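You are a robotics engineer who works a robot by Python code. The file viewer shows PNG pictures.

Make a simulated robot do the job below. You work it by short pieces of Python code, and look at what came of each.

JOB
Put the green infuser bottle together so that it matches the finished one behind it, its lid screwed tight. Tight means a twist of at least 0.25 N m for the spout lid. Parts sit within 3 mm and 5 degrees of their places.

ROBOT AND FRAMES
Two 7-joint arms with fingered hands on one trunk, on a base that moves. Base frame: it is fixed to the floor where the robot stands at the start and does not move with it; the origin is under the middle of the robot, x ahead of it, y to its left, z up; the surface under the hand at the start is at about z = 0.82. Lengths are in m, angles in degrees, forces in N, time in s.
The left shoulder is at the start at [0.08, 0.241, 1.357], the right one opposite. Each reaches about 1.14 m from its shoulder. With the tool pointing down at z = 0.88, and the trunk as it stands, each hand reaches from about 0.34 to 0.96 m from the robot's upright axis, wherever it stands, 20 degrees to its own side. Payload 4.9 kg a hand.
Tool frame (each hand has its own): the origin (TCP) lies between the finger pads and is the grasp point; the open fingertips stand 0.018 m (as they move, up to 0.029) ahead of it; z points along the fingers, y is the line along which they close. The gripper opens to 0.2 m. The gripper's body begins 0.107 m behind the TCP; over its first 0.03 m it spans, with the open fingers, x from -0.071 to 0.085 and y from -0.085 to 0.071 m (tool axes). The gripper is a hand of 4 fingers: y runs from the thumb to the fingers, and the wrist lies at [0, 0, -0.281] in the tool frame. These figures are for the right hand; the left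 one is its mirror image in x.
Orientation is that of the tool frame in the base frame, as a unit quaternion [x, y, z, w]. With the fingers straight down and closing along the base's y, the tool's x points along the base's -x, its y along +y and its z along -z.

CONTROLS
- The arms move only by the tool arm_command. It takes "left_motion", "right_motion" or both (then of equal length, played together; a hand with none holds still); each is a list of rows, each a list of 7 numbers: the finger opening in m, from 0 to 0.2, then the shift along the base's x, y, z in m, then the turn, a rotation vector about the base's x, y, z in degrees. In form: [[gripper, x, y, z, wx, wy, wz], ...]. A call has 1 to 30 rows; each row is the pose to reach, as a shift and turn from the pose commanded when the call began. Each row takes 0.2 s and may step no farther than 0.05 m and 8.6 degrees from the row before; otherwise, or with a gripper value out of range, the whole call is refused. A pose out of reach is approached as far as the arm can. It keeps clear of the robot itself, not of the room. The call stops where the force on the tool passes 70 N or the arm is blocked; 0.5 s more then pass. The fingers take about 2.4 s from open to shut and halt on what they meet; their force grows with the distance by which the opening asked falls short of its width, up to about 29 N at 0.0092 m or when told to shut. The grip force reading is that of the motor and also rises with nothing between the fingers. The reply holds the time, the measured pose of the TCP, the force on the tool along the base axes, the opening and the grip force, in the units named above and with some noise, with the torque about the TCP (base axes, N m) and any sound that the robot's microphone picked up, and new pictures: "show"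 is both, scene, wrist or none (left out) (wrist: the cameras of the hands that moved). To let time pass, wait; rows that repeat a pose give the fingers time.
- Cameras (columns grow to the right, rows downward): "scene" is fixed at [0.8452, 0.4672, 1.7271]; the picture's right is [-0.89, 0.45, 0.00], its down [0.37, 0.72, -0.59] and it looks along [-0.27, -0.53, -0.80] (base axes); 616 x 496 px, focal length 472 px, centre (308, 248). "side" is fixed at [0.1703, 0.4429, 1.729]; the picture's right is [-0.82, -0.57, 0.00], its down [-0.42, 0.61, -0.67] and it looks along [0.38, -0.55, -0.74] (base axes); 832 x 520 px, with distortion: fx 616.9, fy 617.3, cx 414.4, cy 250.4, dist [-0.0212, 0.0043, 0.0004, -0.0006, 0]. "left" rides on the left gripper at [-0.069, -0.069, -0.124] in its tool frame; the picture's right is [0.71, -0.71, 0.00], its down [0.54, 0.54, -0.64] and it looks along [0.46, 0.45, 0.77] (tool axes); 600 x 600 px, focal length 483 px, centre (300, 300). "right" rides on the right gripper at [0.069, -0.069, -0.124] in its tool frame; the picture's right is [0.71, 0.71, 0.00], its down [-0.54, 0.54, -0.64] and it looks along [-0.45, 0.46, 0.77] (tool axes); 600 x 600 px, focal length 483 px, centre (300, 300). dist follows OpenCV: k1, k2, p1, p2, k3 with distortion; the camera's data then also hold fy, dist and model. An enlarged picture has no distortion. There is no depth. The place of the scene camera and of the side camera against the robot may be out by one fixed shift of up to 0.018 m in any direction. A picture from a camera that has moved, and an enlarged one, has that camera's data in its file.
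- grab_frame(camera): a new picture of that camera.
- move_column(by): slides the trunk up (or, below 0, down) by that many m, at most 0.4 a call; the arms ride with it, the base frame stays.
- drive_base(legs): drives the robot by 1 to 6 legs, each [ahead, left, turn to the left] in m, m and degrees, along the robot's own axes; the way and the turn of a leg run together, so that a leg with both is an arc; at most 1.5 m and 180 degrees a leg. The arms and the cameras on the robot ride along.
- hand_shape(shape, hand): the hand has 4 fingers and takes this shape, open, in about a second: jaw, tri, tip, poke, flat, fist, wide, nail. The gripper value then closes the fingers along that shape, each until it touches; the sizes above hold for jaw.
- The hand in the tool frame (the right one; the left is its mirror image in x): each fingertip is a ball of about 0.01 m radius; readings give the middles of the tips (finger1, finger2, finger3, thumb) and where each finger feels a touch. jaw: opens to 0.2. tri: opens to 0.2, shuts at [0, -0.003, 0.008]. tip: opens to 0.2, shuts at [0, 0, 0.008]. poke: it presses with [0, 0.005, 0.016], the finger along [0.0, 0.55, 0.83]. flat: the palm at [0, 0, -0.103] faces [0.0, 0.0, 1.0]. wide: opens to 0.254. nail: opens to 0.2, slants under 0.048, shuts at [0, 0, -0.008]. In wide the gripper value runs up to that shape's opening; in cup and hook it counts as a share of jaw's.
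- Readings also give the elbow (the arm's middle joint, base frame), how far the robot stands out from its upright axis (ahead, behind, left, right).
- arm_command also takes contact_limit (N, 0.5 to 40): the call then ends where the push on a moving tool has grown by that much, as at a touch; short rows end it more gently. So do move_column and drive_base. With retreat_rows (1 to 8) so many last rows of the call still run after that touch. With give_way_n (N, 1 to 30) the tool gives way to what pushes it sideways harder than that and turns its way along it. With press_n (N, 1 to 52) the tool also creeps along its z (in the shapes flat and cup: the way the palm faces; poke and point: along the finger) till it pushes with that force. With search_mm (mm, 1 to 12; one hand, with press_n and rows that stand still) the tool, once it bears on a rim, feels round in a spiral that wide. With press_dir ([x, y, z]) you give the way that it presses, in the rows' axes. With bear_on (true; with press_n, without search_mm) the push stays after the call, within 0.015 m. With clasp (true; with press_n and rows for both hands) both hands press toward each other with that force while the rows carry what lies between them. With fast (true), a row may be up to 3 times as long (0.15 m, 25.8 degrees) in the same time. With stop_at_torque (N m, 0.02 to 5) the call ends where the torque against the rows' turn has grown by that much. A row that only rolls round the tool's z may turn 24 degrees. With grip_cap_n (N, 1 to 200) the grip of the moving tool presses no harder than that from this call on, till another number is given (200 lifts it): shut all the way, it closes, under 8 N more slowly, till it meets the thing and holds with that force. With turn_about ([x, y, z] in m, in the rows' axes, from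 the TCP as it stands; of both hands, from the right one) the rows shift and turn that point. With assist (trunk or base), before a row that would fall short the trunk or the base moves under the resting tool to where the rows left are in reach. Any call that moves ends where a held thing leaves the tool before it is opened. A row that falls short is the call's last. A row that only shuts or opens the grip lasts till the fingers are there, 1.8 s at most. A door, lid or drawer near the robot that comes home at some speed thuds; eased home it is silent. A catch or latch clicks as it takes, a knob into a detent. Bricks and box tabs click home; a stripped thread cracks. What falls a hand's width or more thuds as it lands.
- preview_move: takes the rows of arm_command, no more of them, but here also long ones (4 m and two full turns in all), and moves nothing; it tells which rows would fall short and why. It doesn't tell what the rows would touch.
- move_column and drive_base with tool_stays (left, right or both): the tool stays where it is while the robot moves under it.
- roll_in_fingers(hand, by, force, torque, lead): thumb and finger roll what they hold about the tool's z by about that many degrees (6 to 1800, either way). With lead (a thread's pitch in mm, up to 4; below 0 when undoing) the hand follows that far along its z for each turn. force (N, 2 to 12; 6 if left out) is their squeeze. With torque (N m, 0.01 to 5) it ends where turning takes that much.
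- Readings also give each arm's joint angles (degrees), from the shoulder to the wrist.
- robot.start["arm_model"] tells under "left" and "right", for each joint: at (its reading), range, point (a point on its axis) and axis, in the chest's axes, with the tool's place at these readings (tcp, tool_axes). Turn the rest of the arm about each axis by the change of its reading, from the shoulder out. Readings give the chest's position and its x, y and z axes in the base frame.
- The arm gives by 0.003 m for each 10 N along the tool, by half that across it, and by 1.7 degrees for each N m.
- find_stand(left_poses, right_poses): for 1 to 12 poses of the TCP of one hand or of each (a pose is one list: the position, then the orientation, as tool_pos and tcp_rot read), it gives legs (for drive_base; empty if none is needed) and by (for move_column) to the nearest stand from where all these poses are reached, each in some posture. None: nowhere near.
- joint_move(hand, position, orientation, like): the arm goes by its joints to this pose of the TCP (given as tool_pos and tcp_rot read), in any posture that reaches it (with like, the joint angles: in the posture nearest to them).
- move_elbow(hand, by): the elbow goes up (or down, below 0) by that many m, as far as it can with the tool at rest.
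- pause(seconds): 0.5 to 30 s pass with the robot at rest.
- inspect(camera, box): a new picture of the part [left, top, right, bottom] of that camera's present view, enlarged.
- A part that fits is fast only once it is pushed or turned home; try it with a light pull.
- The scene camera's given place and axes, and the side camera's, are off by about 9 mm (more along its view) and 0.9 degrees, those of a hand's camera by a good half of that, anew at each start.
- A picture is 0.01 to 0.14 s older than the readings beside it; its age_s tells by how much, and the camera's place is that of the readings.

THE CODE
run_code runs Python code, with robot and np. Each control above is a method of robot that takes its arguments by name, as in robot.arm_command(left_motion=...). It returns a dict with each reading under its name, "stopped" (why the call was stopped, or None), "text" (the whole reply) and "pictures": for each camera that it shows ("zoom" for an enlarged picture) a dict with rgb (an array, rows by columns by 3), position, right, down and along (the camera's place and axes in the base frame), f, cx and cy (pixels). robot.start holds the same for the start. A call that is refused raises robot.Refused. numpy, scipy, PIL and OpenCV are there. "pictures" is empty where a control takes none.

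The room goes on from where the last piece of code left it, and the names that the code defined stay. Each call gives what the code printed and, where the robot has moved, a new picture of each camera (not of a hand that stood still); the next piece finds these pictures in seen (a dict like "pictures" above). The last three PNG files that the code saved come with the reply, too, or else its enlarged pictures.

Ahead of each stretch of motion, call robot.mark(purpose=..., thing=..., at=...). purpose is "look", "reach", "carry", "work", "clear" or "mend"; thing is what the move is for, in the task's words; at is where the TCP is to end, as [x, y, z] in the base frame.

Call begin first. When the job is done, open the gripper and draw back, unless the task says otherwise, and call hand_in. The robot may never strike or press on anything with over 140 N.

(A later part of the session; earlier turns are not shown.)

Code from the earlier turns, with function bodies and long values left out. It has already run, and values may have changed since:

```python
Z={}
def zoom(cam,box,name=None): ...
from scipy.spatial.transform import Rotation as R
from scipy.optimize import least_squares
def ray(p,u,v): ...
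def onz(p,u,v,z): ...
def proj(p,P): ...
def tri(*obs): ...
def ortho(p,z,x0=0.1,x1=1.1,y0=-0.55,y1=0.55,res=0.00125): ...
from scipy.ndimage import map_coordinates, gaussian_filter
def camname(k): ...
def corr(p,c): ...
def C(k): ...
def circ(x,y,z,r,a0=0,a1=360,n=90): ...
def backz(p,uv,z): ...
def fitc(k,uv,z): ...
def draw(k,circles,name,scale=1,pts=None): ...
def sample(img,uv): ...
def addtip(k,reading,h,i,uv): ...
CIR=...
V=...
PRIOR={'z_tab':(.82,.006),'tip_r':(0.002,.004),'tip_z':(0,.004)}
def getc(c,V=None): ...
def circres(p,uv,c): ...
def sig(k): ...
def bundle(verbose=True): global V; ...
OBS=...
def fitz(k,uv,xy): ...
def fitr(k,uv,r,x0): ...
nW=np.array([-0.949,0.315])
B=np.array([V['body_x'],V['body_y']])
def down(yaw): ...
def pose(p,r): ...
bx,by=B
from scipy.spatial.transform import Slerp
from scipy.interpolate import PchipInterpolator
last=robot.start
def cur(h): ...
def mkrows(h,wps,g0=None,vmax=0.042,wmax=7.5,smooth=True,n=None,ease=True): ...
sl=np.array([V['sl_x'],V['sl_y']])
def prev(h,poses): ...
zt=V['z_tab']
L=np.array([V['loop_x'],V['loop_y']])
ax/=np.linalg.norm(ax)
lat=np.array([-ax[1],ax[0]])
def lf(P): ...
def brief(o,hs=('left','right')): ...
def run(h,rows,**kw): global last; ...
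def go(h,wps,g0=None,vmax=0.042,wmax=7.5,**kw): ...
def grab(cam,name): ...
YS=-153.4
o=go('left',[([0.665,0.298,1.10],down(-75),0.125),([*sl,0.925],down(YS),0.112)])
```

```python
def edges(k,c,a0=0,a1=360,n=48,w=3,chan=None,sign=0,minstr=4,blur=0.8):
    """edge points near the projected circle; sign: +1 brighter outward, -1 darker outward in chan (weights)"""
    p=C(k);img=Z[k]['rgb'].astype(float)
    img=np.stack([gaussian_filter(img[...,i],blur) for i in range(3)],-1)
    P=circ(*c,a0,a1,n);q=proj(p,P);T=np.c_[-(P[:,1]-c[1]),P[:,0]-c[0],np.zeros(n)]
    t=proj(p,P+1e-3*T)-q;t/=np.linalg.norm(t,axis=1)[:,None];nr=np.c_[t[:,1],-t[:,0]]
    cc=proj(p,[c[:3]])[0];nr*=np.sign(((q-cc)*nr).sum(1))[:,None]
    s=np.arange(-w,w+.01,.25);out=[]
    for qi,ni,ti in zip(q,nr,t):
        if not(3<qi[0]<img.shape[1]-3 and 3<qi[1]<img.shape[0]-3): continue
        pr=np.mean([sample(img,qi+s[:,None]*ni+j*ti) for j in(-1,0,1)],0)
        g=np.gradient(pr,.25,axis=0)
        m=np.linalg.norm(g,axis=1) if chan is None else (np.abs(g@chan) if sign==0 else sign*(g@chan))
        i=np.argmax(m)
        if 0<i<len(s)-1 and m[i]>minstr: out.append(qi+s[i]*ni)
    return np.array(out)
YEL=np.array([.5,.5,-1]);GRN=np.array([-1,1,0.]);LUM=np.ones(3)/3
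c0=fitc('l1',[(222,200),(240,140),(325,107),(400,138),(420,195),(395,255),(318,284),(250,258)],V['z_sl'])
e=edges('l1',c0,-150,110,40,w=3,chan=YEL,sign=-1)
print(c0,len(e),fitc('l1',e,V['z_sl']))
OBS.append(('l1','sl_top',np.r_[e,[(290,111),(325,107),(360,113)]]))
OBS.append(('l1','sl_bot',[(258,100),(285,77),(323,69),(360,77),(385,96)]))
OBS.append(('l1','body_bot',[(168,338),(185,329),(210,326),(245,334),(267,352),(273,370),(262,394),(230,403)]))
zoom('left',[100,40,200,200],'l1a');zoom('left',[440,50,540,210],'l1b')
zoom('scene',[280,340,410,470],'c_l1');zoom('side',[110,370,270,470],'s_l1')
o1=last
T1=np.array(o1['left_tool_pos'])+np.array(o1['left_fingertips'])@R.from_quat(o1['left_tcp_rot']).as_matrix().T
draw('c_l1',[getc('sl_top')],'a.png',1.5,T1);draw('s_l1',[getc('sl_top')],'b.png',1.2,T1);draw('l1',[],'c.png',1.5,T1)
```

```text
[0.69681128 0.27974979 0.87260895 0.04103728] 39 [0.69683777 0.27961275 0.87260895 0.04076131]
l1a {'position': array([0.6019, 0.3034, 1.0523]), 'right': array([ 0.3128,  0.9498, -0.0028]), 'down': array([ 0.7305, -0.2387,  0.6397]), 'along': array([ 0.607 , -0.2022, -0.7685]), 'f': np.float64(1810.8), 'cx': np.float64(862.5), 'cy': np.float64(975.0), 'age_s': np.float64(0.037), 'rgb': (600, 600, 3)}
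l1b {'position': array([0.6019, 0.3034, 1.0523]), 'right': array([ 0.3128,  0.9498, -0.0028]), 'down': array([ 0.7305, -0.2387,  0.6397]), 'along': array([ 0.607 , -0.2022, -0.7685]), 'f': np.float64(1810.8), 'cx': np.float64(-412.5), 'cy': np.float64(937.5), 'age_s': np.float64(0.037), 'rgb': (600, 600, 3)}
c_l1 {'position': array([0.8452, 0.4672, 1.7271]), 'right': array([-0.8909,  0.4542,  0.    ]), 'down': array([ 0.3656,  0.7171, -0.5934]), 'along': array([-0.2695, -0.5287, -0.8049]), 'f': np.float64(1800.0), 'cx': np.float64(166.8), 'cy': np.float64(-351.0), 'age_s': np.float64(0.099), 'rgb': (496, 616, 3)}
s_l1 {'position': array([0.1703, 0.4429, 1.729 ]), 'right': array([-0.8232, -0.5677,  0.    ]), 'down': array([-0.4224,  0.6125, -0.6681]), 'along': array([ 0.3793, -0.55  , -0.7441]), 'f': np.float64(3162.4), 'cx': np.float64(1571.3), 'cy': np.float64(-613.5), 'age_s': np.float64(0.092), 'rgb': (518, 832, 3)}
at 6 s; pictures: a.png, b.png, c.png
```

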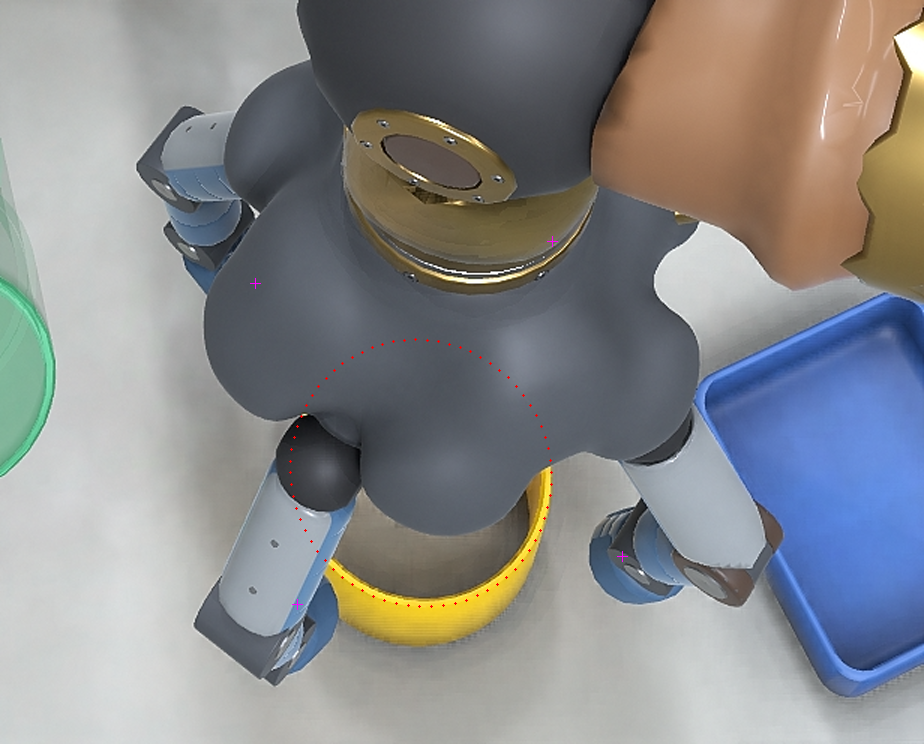

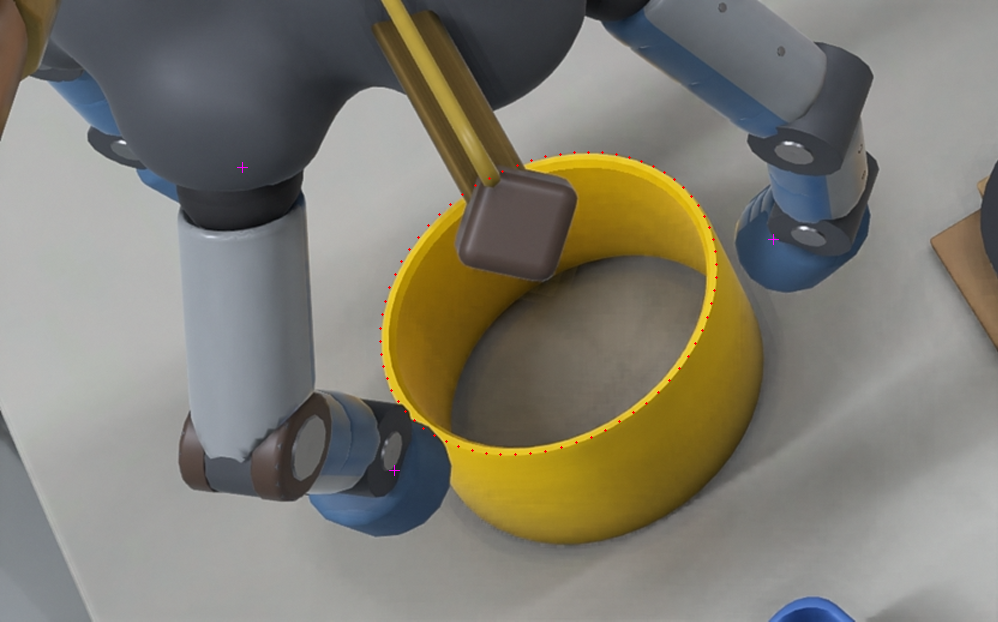

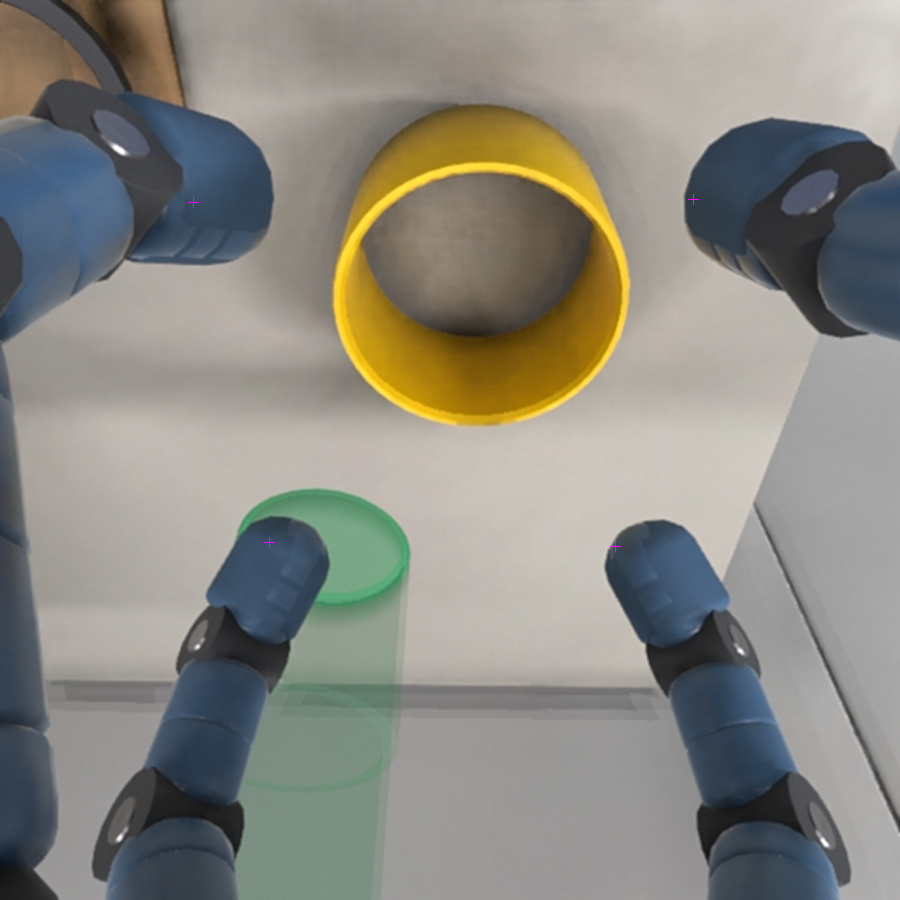

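```python
def nominal(o,h):
    t=np.array(o[h+'_fingertips']);r=np.mean(np.linalg.norm(t[:,:2],axis=1));s=-1 if h=='left' else 1
    q=dict(o);q[h+'_fingertips']=[[s*r,0,.008],[0,r,.008],[-s*r,0,.008],[0,-r,.008]];return q
n1=nominal(o1,'left')
for i,uv in [(0,(201,196)),(3,(757,196)),(1,(280,566)),(2,(654,568))]: addtip('l1',n1,'left',i,np.array(uv)/1.5)
addtip('s_l1',n1,'left',3,np.array((382,470))/1.2);addtip('s_l1',n1,'left',0,np.array((795,236))/1.2);addtip('c_l1',n1,'left',3,np.array((638,556))/1.5)
bundle()
draw('l1',[getc('sl_top'),getc('sl_bot'),getc('body_bot'),getc('loop_out')],'c.png',1.5,T1)
```

```text
{'sl_x': (0.6947, 0.5), 'sl_y': (0.2729, 0.4), 'body_x': (0.8155, 0.5), 'body_y': (0.1644, 0.5), 'loop_x': (0.6155, 0.5), 'loop_y': (0.1673, 0.5), 'lid_x': (0.5483, 0.5), 'lid_y': (0.0198, 0.6), 'bask_x': (0.4057, 0.7), 'bask_y': (-0.3362, 1.4), 'z_sl': (0.8742, 2.3), 'z_tab': (0.8257, 2.4), 'z_neck': (1.0594, 2.3), 'z_loop': (0.8458, 2.4), 'z_lid': (0.8508, 2.5), 'z_bask': (0.9591, 2.6), 'r_sl': (0.0399, 0.1), 'r_neck': (0.0254, 0.2), 'r_body': (0.0384, 0.2), 'r_loop': (0.0319, 0.1), 'r_lid': (0.0294, 0.1), 'r_bask': (0.0243, 0.2), 'tip_r': (0.0027, 0.3), 'tip_z': (-0.0059, 2.3)}
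scene [-2.2 -2.5  3.9] [-0.59 -0.34 -0.08]
side [-3.1 -1.6  4.7] [ 0.3  -0.38  0.1 ]
left [-7.5  0.2  3.6] [ 0.32 -0.07 -0.26]
right [-0.  -1.2  4.2] [ 0.   -0.01  0.1 ]
[(('l1', 'sl_bot'), 4.0), (('l1', 'body_bot'), 2.2), (('c0', 'tabFL'), 1.8), (('s_lt', 'tip'), 1.8), ('tip_z', 1.5)]
at 6 s; pictures: c.png
```

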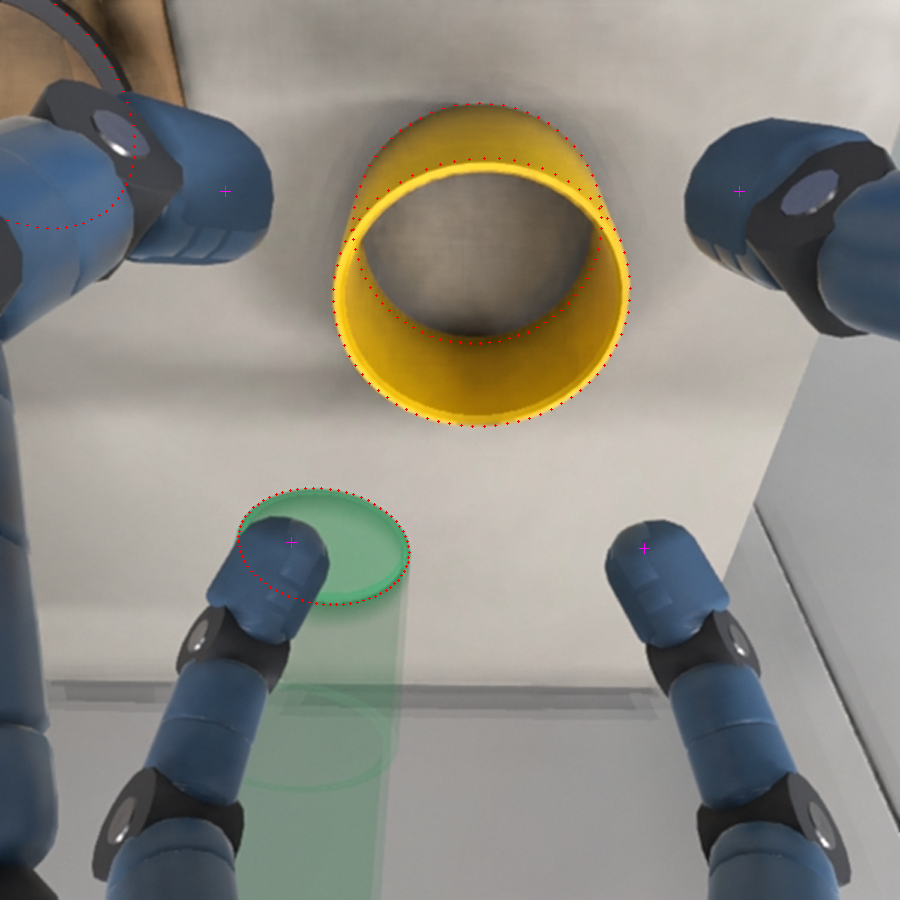

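```python
sl=np.array([V['sl_x'],V['sl_y']])
robot.mark(purpose='reach',thing='yellow sleeve',at=[float(sl[0]),float(sl[1]),0.868])
rows=mkrows('left',[([*sl,0.895],down(YS),0.108),([*sl,0.868],down(YS),0.098)],g0=0.112,vmax=0.02)
rows+=[[0.06]+rows[-1][1:]]
o=run('left',rows,grip_cap_n=14)
print(o['text'])
grab('left','l2');draw('l2',[getc('sl_top'),getc('sl_bot'),getc('body_bot')],'a.png',1.5);o2=o
```

```text
t 8.2 stopped None
left [0.6947, 0.2743, 0.8666] ypr [-1.533e+02  2.000e-01  1.000e-01] F [0.1, 0.4, 0.6] T [-0.02, -0.01, 0.03] w 0.0768 grip 13.8 q [50.1, 76.1, -102.8, 95.0, 74.3, -78.5, -15.3]
['left_touch: [[-0.0402, -0.0021, 0.0081], [-0.0007, 0.0404, 0.0069], [0.0394, 0.0013, 0.0078], [0.0014, -0.0406, 0.0082]]', "left joints allow a turn about the tool's z of: [150.0, -210.0]"]
time: 8.2
left_tool_pos: [0.6947, 0.2743, 0.8666]
left_tcp_rot: [0.973, 0.231, 0.002, 0.0]
left_contact_force: [0.1, 0.4, 0.6]
left_wrist_torque: [-0.02, -0.01, 0.03]
left_gripper_width: 0.0768
left_finger_force: 13.8
left_shape: jaw
left_fingertips: [[-0.0468, 0.0007, 0.0078], [0.0003, 0.0469, 0.0067], [0.0471, -0.0002, 0.0083], [0.0001, -0.0477, 0.0086]]
left_touch: [[-0.0402, -0.0021, 0.0081], [-0.0007, 0.0404, 0.0069], [0.0394, 0.0013, 0.0078], [0.0014, -0.0406, 0.0082]]
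left_joint angles: [50.1, 76.1, -102.8, 95.0, 74.3, -78.5, -15.3]
left_elbow: [0.3858, 0.5459, 1.2433]
right_tool_pos: [0.6472, -0.2589, 1.2454]
right_tcp_rot: [0.0, 1.0, -0.001, 0.0]
right_contact_force: [0.2, -0.3, -0.1]
right_wrist_torque: [-0.03, 0.03, 0.04]
right_gripper_width: 0.2001
right_finger_force: 0.2
right_shape: jaw
right_fingertips: [[0.1092, -0.0002, 0.0081], [0.0002, 0.1089, 0.0076], [-0.1085, 0.0006, 0.0079], [0.0006, -0.1101, 0.0084]]
right_joint angles: [48.4, 86.6, -64.6, 105.9, 93.6, -115.3, -32.5]
right_elbow: [0.4043, -0.5493, 1.3488]
left joints allow a turn about the tool's z of: [150.0, -210.0]
trunk travel left (down, up): [-0.375, 0.465]
robot x, y, heading: [-0.0002, 0.0003, 0.0]
stands out: [0.785, 0.3, 0.626, 0.64]
chest position: [0.0069, -0.0003, 1.3572]
chest axes: [[1.0, 0.0, -0.0051], [0.0, 1.0, 0.0], [0.0051, 0.0, 1.0]]
at 8 s; pictures: scene, left, side, a.png
```

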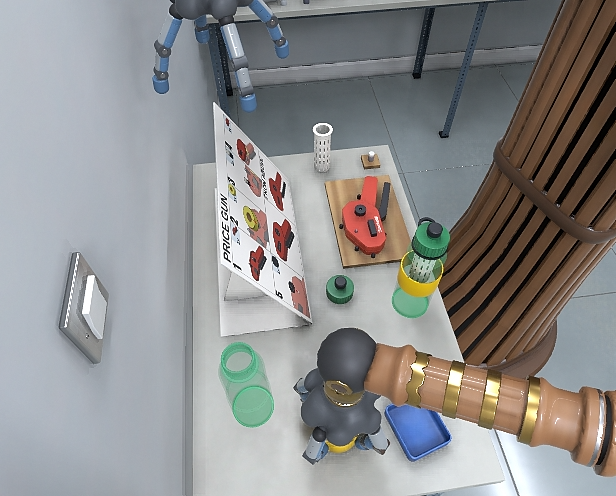

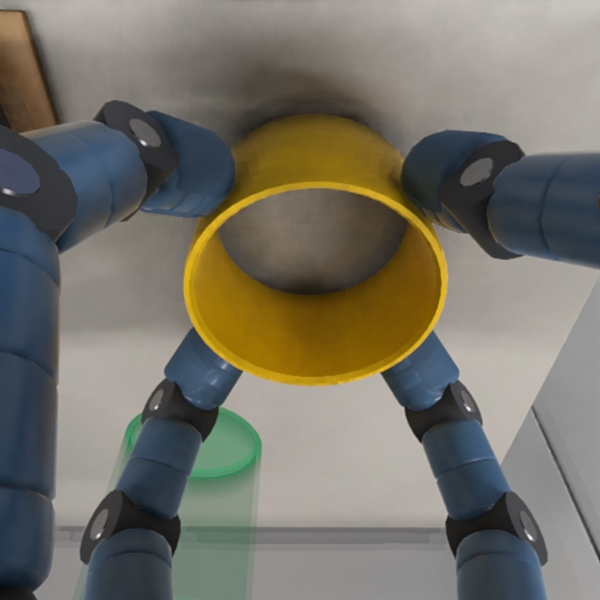

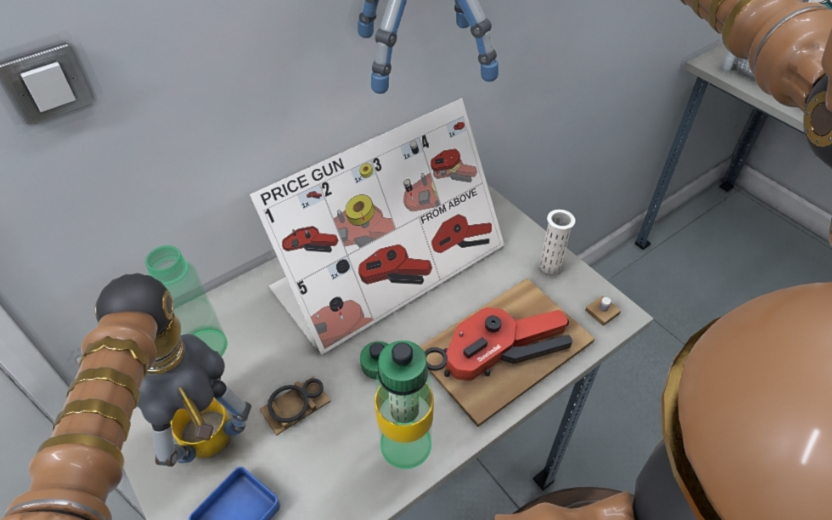

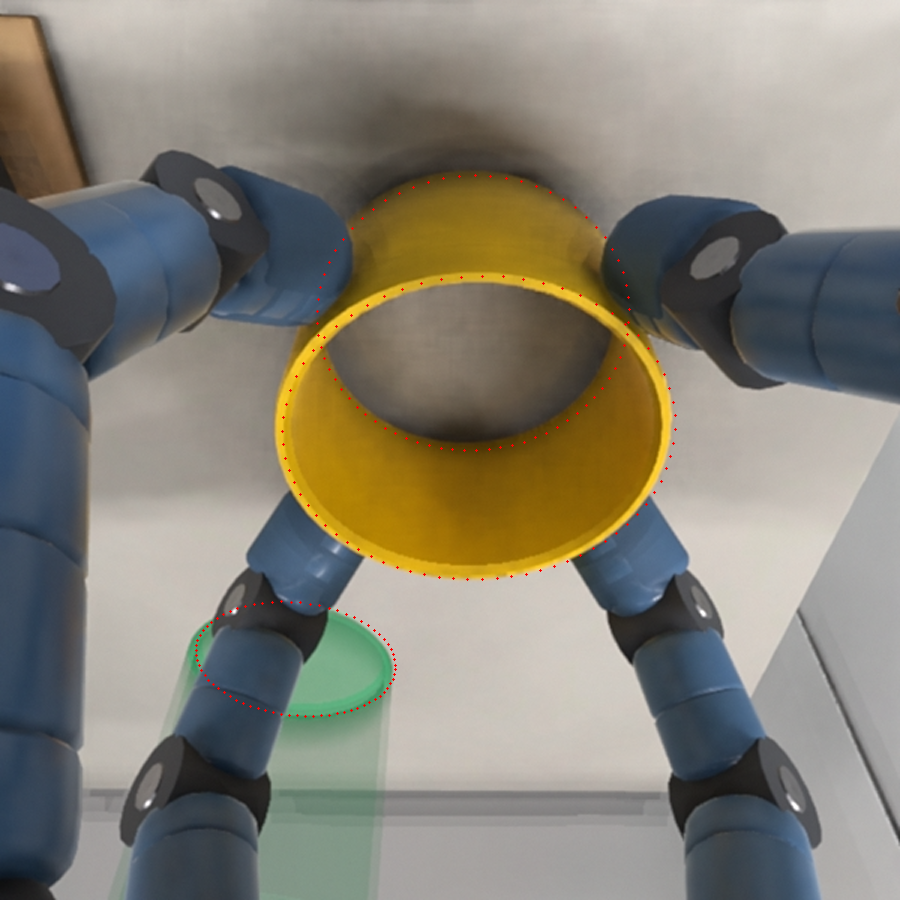

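```python
B=np.array([V['body_x'],V['body_y']])
robot.mark(purpose='carry',thing='yellow sleeve',at=[float(B[0]),float(B[1]),0.959])
o=go('left',[([*(sl+0.04*(B-sl)),1.0],down(YS),0.06),([*(sl+0.35*(B-sl)),1.11],down(YS),0.06),([*(sl+0.8*(B-sl)),1.128],down(YS),0.06),([*B,1.115],down(YS),0.06)],g0=0.06,vmax=0.036)
o3=o;grab('left','l3')
def held(c,o_from,o_to,h):
    R0=R.from_quat(o_from[h+'_tcp_rot']);R1=R.from_quat(o_to[h+'_tcp_rot'])
    p=R1.apply(R0.inv().apply(np.array(c[:3])-o_from[h+'_tool_pos']))+o_to[h+'_tool_pos'];return np.r_[p,c[3]]
draw('l3',[getc('neck_top'),getc('body_bot')],'a.png',1.5)
zoom('side',[90,150,250,375],'s_3');draw('s_3',[getc('neck_top'),getc('body_bot')],'b.png',1.5)
```

```text
t 11.3 stopped None
left [0.8148, 0.165, 1.116] ypr [-153.4   -0.    -0.4] F [-0.5, 0.1, 0.2] T [0.05, 0.0, 0.01] w 0.0769 grip 13.9 q [29.8, 89.9, -86.0, 75.0, 88.6, -93.9, -18.3]
['left_touch: [[-0.0402, -0.001, 0.0083], [-0.0008, 0.04, 0.0088], [0.0397, 0.0011, 0.0077], [0.0003, -0.0408, 0.0081]]', "left joints allow a turn about the tool's z of: [150.0, -190.0]"]
s_3 {'position': array([0.1703, 0.4429, 1.729 ]), 'right': array([-0.8232, -0.5677,  0.    ]), 'down': array([-0.4224,  0.6125, -0.6681]), 'along': array([ 0.3793, -0.55  , -0.7441]), 'f': np.float64(1414.6), 'cx': np.float64(978.5), 'cy': np.float64(231.4), 'age_s': np.float64(0.094), 'rgb': (518, 832, 3)}
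at 11 s; pictures: scene, left, side, a.png, b.png
```

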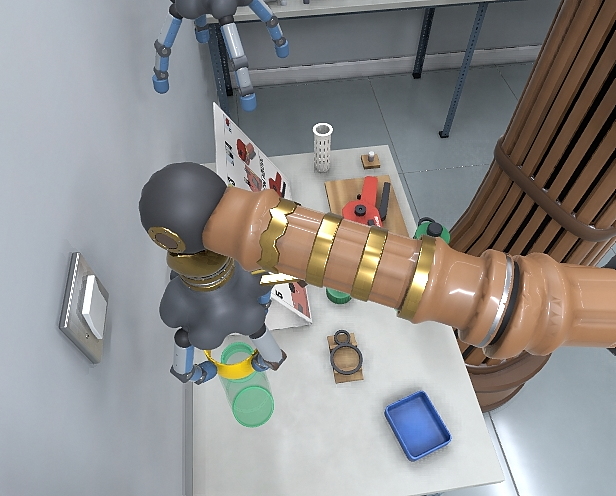

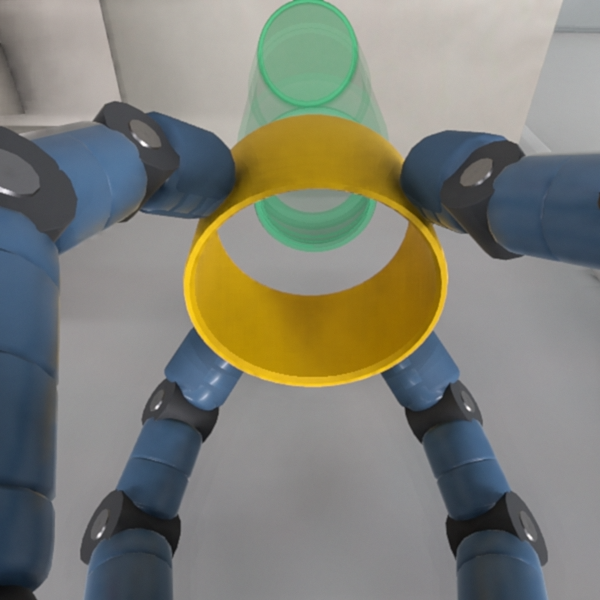

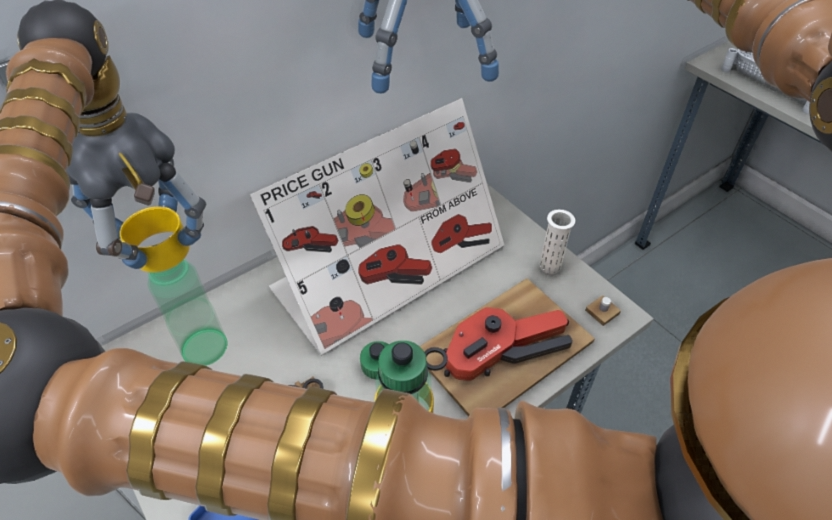

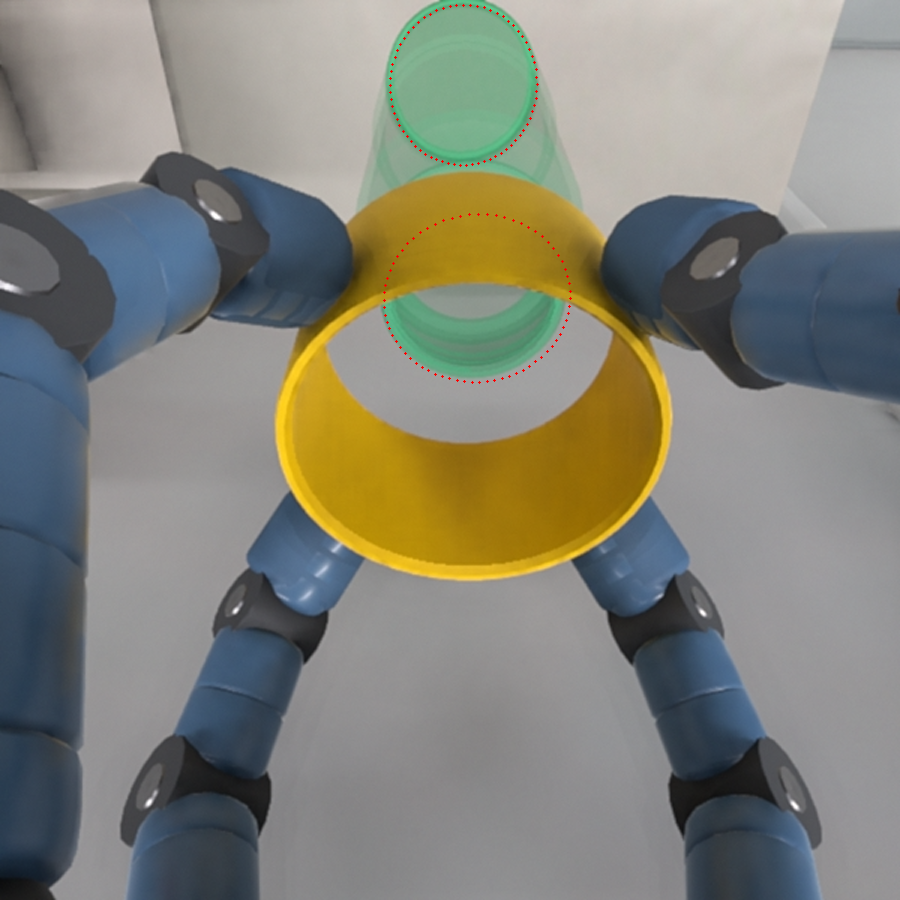

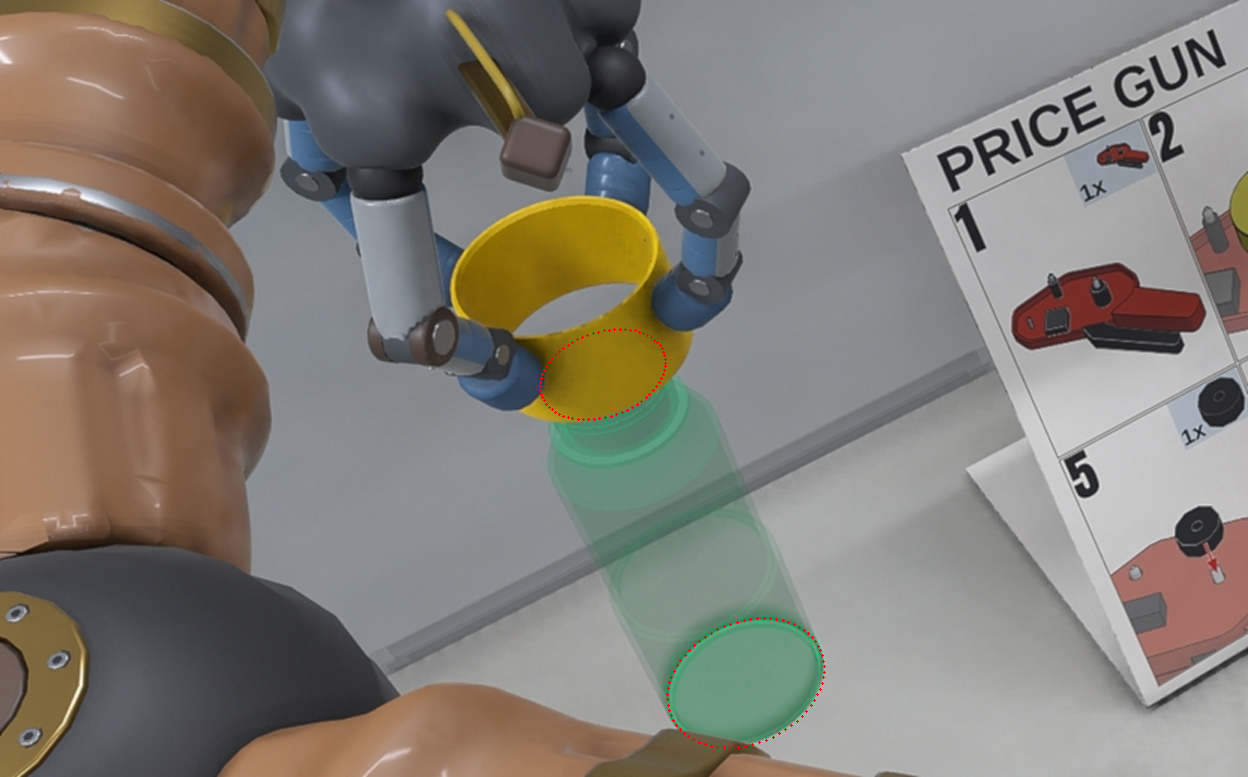

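```python
zoom('scene',[190,325,290,435],'c_3');zoom('left',[220,0,420,270],'l3z');zoom('side',[110,195,220,300],'s_3b')
hs=held(getc('sl_top'),o2,o3,'left');print(hs)
CIR['h_top']=('hs','z_hs','r_sl');V.update(hs_x=hs[0],hs_y=hs[1],z_hs=hs[2])
draw('c_3',[hs,hs-[0,0,.0485,0],getc('neck_top')],'a.png',1.5);draw('l3z',[getc('neck_top'),getc('body_bot'),hs-[0,0,.0485,0]],'b.png',1.5);draw('s_3b',[hs,hs-[0,0,.0485,0]],'c.png',1.3)
```

```text
c_3 {'position': array([0.8452, 0.4672, 1.7271]), 'right': array([-0.8909,  0.4542,  0.    ]), 'down': array([ 0.3656,  0.7171, -0.5934]), 'along': array([-0.2695, -0.5287, -0.8049]), 'f': np.float64(2127.2), 'cx': np.float64(614.6), 'cy': np.float64(-347.2), 'age_s': np.float64(0.101), 'rgb': (496, 616, 3)}
l3z {'position': array([0.7223, 0.1951, 1.2407]), 'right': array([0.3167, 0.9485, 0.0049]), 'down': array([ 0.7278, -0.2463,  0.6401]), 'along': array([ 0.6083, -0.1992, -0.7683]), 'f': np.float64(1073.0), 'cx': np.float64(255.6), 'cy': np.float64(666.7), 'age_s': np.float64(0.039), 'rgb': (600, 600, 3)}
s_3b {'position': array([0.1703, 0.4429, 1.729 ]), 'right': array([-0.8232, -0.5677,  0.    ]), 'down': array([-0.4224,  0.6125, -0.6681]), 'along': array([ 0.3793, -0.55  , -0.7441]), 'f': np.float64(3032.3), 'cx': np.float64(1645.7), 'cy': np.float64(273.7), 'age_s': np.float64(0.094), 'rgb': (518, 832, 3)}
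[0.81485621 0.16353542 1.12360202 0.03985589]
at 11 s; pictures: a.png, b.png, c.png
```

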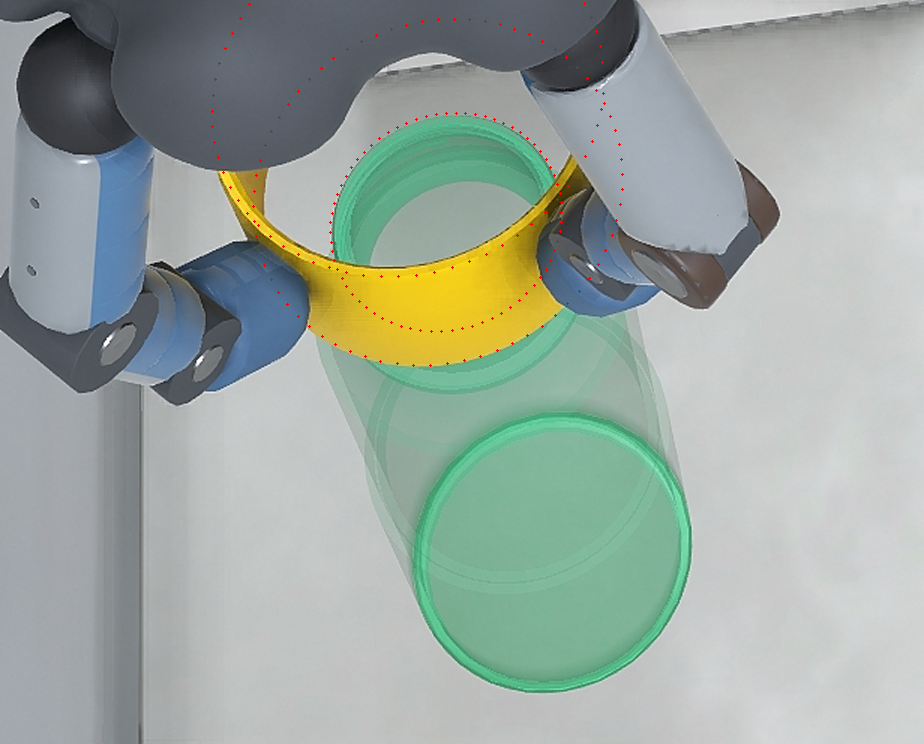

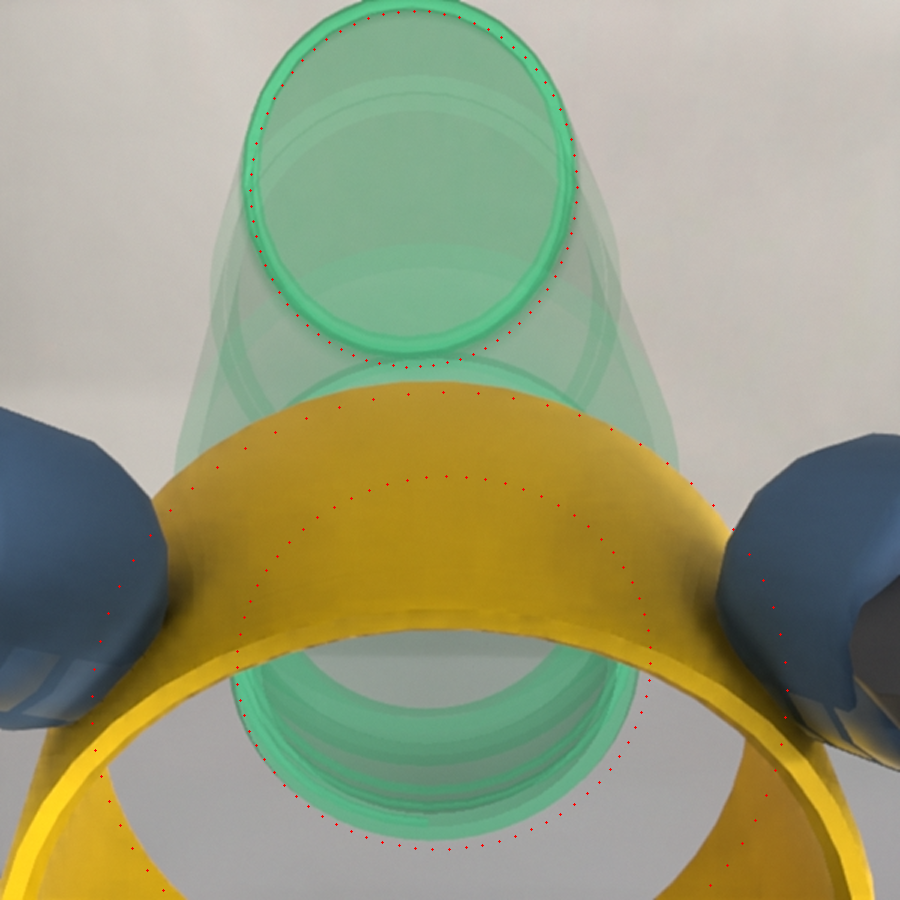

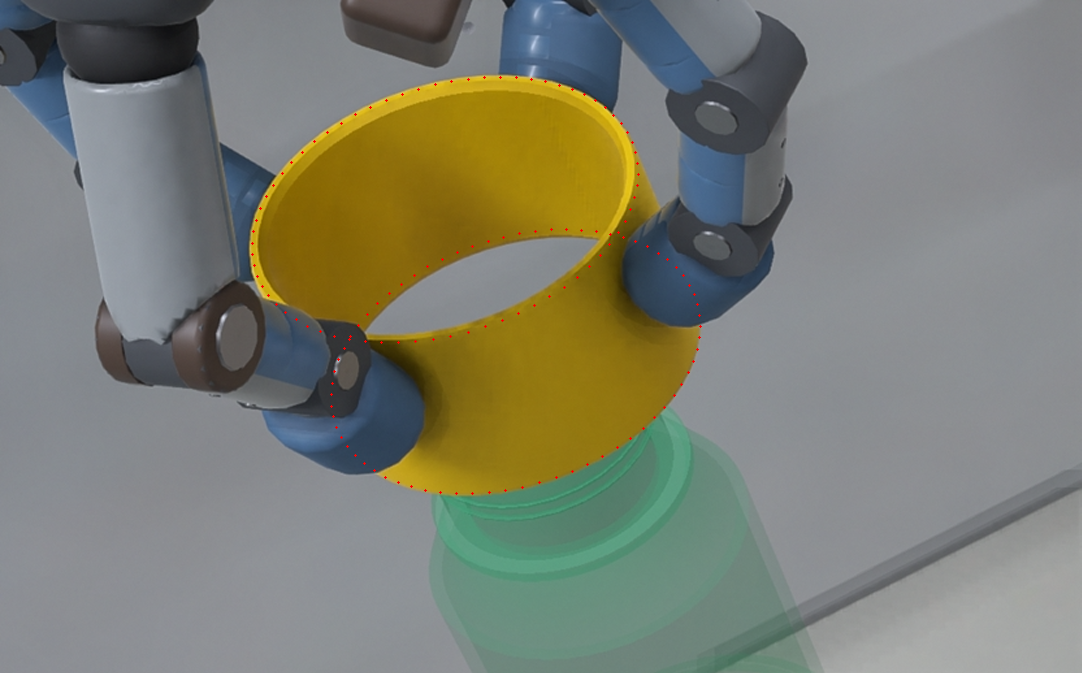

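```python
CIR['h_bot']=('hs','z_hsb','r_slb');V.update(z_hsb=hs[2]-.049,r_slb=0.040);CIR['sl_bot']=('sl','z_tab','r_slb')
f=lambda L,s:(np.array(L)/s).tolist()
OBS+=[('s_3b','h_top',f([(250,250),(285,168),(360,108),(440,79),(500,74),(580,90),(622,125),(636,170),(612,235),(545,295),(470,329),(400,341)],1.3)),
('s_3b','h_bot',f([(385,476),(430,491),(480,494),(560,478),(630,440),(680,390),(699,335)],1.3)),
('c_3','h_top',f([(222,178),(250,225),(310,263),(380,275),(450,265),(520,232),(575,175)],1.5)),
('c_3','h_bot',f([(310,328),(360,357),(420,366),(480,358),(540,331)],1.5)),
('c_3','neck_top',f([(332,240),(345,185),(390,135),(455,114),(510,128),(545,165)],1.5)),
('l3z','neck_top',f([(231,680),(250,738),(300,795),(370,830),(440,839),(520,823),(590,775),(630,705)],1.5)),
('l3z','body_bot',f([(246,180),(262,90),(310,25),(500,18),(555,85),(573,180),(550,265),(490,335),(415,358),(340,343),(275,280)],1.5)),
('l3z','h_bot',f([(160,492),(230,437),(320,397),(430,381),(540,397),(630,437),(715,518)],1.5))]
e=edges('l3',hs,-150,110,40,w=6,chan=YEL,sign=-1);e=e[(e[:,1]>250)]
OBS.append(('l3','h_top',np.r_[e,[(270,189),(316,183),(362,189)]]))
Rm=R.from_quat(o3['left_tcp_rot']);ctr=np.array(o3['left_tool_pos'])+Rm.apply([0,-0.0002,-0.007])
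PRIOR['hs_x']=(ctr[0],.0006);PRIOR['hs_y']=(ctr[1],.0006)
bundle();print(ctr)
```

```text
{'sl_x': (0.6955, 0.4), 'sl_y': (0.2735, 0.4), 'body_x': (0.8151, 0.3), 'body_y': (0.1646, 0.4), 'loop_x': (0.6161, 0.4), 'loop_y': (0.1684, 0.5), 'lid_x': (0.5488, 0.4), 'lid_y': (0.0216, 0.6), 'bask_x': (0.4057, 0.7), 'bask_y': (-0.3335, 1.3), 'z_sl': (0.876, 2.3), 'z_tab': (0.8288, 2.3), 'z_neck': (1.0606, 2.3), 'z_loop': (0.8478, 2.3), 'z_lid': (0.8524, 2.4), 'z_bask': (0.9586, 2.6), 'r_sl': (0.0396, 0.1), 'r_neck': (0.0251, 0.1), 'r_body': (0.0387, 0.1), 'r_loop': (0.0318, 0.1), 'r_lid': (0.0293, 0.1), 'r_bask': (0.0242, 0.2), 'tip_r': (0.0024, 0.3), 'tip_z': (-0.0055, 2.3), 'hs_x': (0.8147, 0.3), 'hs_y': (0.1629, 0.4), 'z_hs': (1.1248, 2.3), 'z_hsb': (1.0755, 2.3), 'r_slb': (0.04, 0.1)}
scene [-2.4 -5.4  5.3] [-0.79 -0.3   0.02]
side [-3.3 -0.7  6.9] [ 0.3  -0.42  0.33]
left [-5.7 -0.1  3.6] [-0.13 -0.33  0.11]
right [ 1.6 -1.4  5.8] [-0.11 -0.03  0.29]
[(('s_body', 'neck_top'), 1.5), (('r_sl', 'sl_bot'), 1.5), (('l1', 'sl_bot'), 4.6), (('l1', 'body_bot'), 1.9), (('l3z', 'body_bot'), 2.1), (('c_rt', 'tip'), 1.3), (('s_rt', 'tip'), 1.9), (('s_lt', 'tip'), 1.3), (('s_lt', 'tip'), 2.1), (('l1', 'tip'), 1.4), (('l1', 'tip'), 1.4), (('s_l1', 'tip'), 2.3), ('z_tab', 1.5), ('tip_z', 1.4), ('hs_y', 3.7)]
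[0.81473374 0.16514117 1.12300112]
at 11 s; pictures: none, as the robot has not moved
```

```python
robot.mark(purpose='carry',thing='yellow sleeve',at=[0.815,0.166,0.959])
dx,dy=0.0003,0.0012
rows=[[0.06,dx*a,dy*a,dz,0.3*a,0,0] for a,dz in [(0.5,-0.008),(1,-0.024),(1,-0.040),(1,-0.048)]]
o=run('left',rows)
rows=[[0.06,0,0,-0.008*i,0,0,0] for i in range(1,15)]
o=run('left',rows,contact_limit=5);o4=o
zoom('side',[110,220,250,375],'s_4')
```

```text
t 12.5 stopped None
left [0.8181, 0.1653, 1.0663] ypr [-153.4   -0.    -0.4] F [-1.2, -0.9, 0.2] T [-0.03, 0.02, -0.01] w 0.0769 grip 13.7 q [29.7, 86.3, -87.5, 74.5, 85.4, -91.5, -18.8]
['left_touch: [[-0.0394, -0.0008, 0.0081], [-0.0009, 0.0397, 0.008], [0.0391, 0.0014, 0.0081], [0.0007, -0.0403, 0.0088]]', "left joints allow a turn about the tool's z of: [150.0, -190.0]"]
t 17.7 stopped stopped in row 14 (left hand): the force on the tool changed by as much as was asked; the commanded pose now lies on the row's line, as far along as the tool got
left [0.8186, 0.1664, 0.961] ypr [-1.534e+02  1.000e-01 -3.000e-01] F [-0.3, 0.0, 0.5] T [-0.03, 0.01, -0.01] w 0.0775 grip 14.3 q [28.9, 79.2, -91.9, 71.5, 80.0, -84.8, -20.2]
['left_touch: [[-0.0407, -0.0013, 0.0063], [-0.0017, 0.039, 0.008], [0.0406, 0.0005, 0.0062], [0.0001, -0.0404, 0.007]]', "left joints allow a turn about the tool's z of: [150.0, -200.0]", 'heard: snap', "stopped in row 14 (left hand): the force on the tool changed by as much as was asked; the commanded pose now lies on the row's line, as far along as the tool got"]
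s_4 {'position': array([0.1703, 0.4429, 1.729 ]), 'right': array([-0.8232, -0.5677,  0.    ]), 'down': array([-0.4224,  0.6125, -0.6681]), 'along': array([ 0.3793, -0.55  , -0.7441]), 'f': np.float64(2054.7), 'cx': np.float64(1199.3), 'cy': np.float64(101.9), 'age_s': np.float64(0.076), 'rgb': (518, 832, 3)}
at 18 s; pictures: scene, left, side, 051_zoom.png
```

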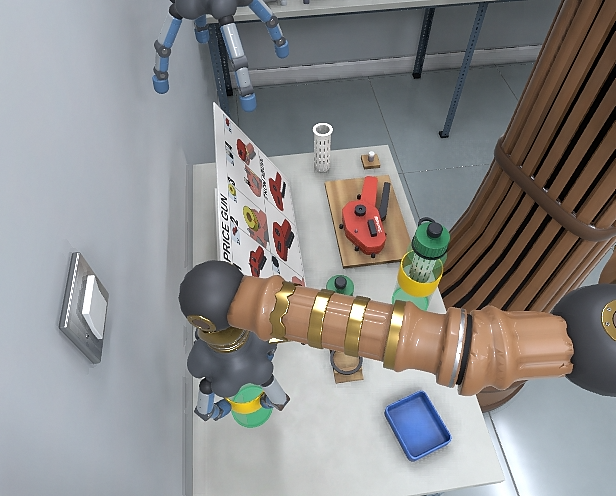

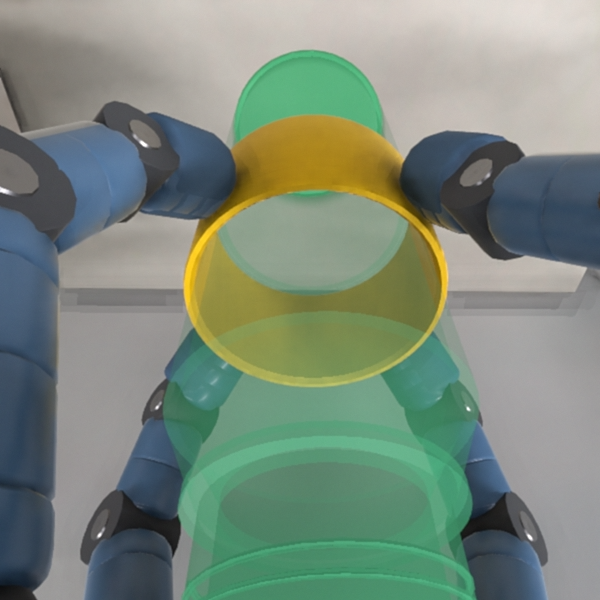

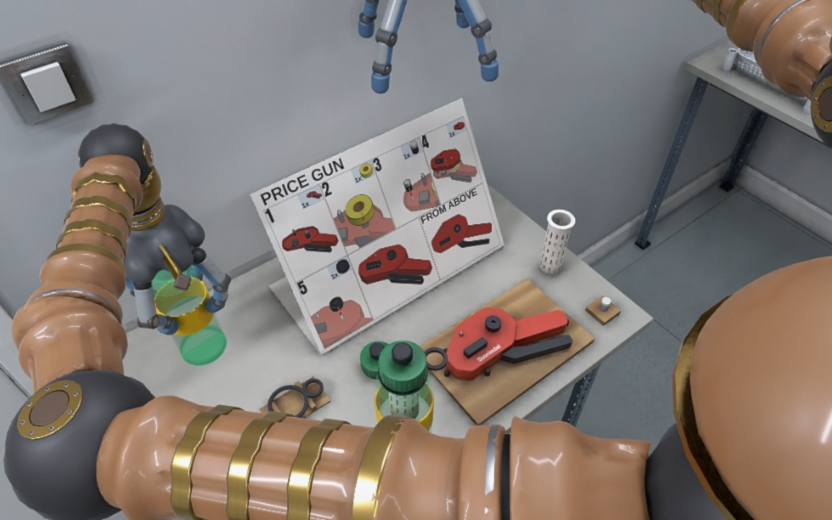

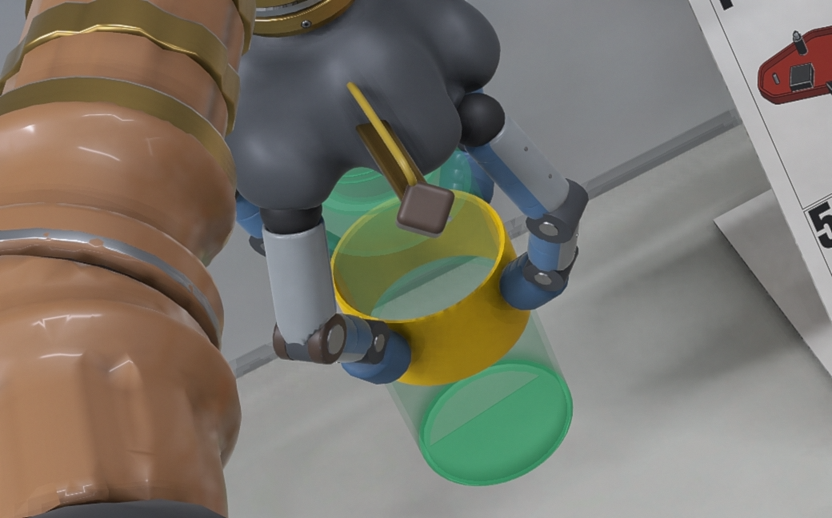

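```python
zoom('side',[150,265,240,372],'s_4b');zoom('scene',[205,365,295,435],'c_4')
def fitz(k,uv,xy,z0=0.95,r0=0.035):
    s=least_squares(lambda q:circres(C(k),uv,np.r_[xy,q]),[z0,r0],bounds=([0.7,0.005],[1.3,0.08]),x_scale=0.001);return np.round(s.x,4),round(float(np.sqrt(np.mean(s.fun**2))),1)
zt=V['z_tab'];Bn=np.array([0.8186,0.1655])
cs=[np.r_[Bn,zt,V['r_body']],np.r_[Bn,zt+0.092,0.04],np.r_[Bn,zt+0.140,0.04]]
draw('s_4b',cs,'a.png',1.5);draw('c_4',cs,'b.png',1.5)
rb=fitc('s_ref3',[(261,350),(275,405),(320,457),(405,482),(490,457),(535,410),(553,345)],zt);print(rb)
print('ref sleeve top',fitz('s_ref3',[(227,90),(240,150),(290,208),(397,237),(500,208),(550,150),(566,90),(245,20),(548,20)],rb[:2])[0]-[zt,0])
print('ref sleeve bot',fitz('s_ref3',[(245,235),(290,297),(340,324),(400,333),(460,322),(520,285),(555,230)],rb[:2])[0]-[zt,0])
```

```text
s_4b {'position': array([0.1703, 0.4429, 1.729 ]), 'right': array([-0.8232, -0.5677,  0.    ]), 'down': array([-0.4224,  0.6125, -0.6681]), 'along': array([ 0.3793, -0.55  , -0.7441]), 'f': np.float64(2979.5), 'cx': np.float64(1478.4), 'cy': np.float64(-70.7), 'age_s': np.float64(0.076), 'rgb': (518, 832, 3)}
c_4 {'position': array([0.8452, 0.4672, 1.7271]), 'right': array([-0.8909,  0.4542,  0.    ]), 'down': array([ 0.3656,  0.7171, -0.5934]), 'along': array([-0.2695, -0.5287, -0.8049]), 'f': np.float64(3229.0), 'cx': np.float64(705.0), 'cy': np.float64(-792.4), 'age_s': np.float64(0.083), 'rgb': (496, 616, 3)}
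[0.42830763 0.11229916 0.82882798 0.03886168]
ref sleeve top [0.13877202 0.0401    ]
ref sleeve bot [0.09127202 0.0406    ]
at 18 s; pictures: a.png, b.png
```

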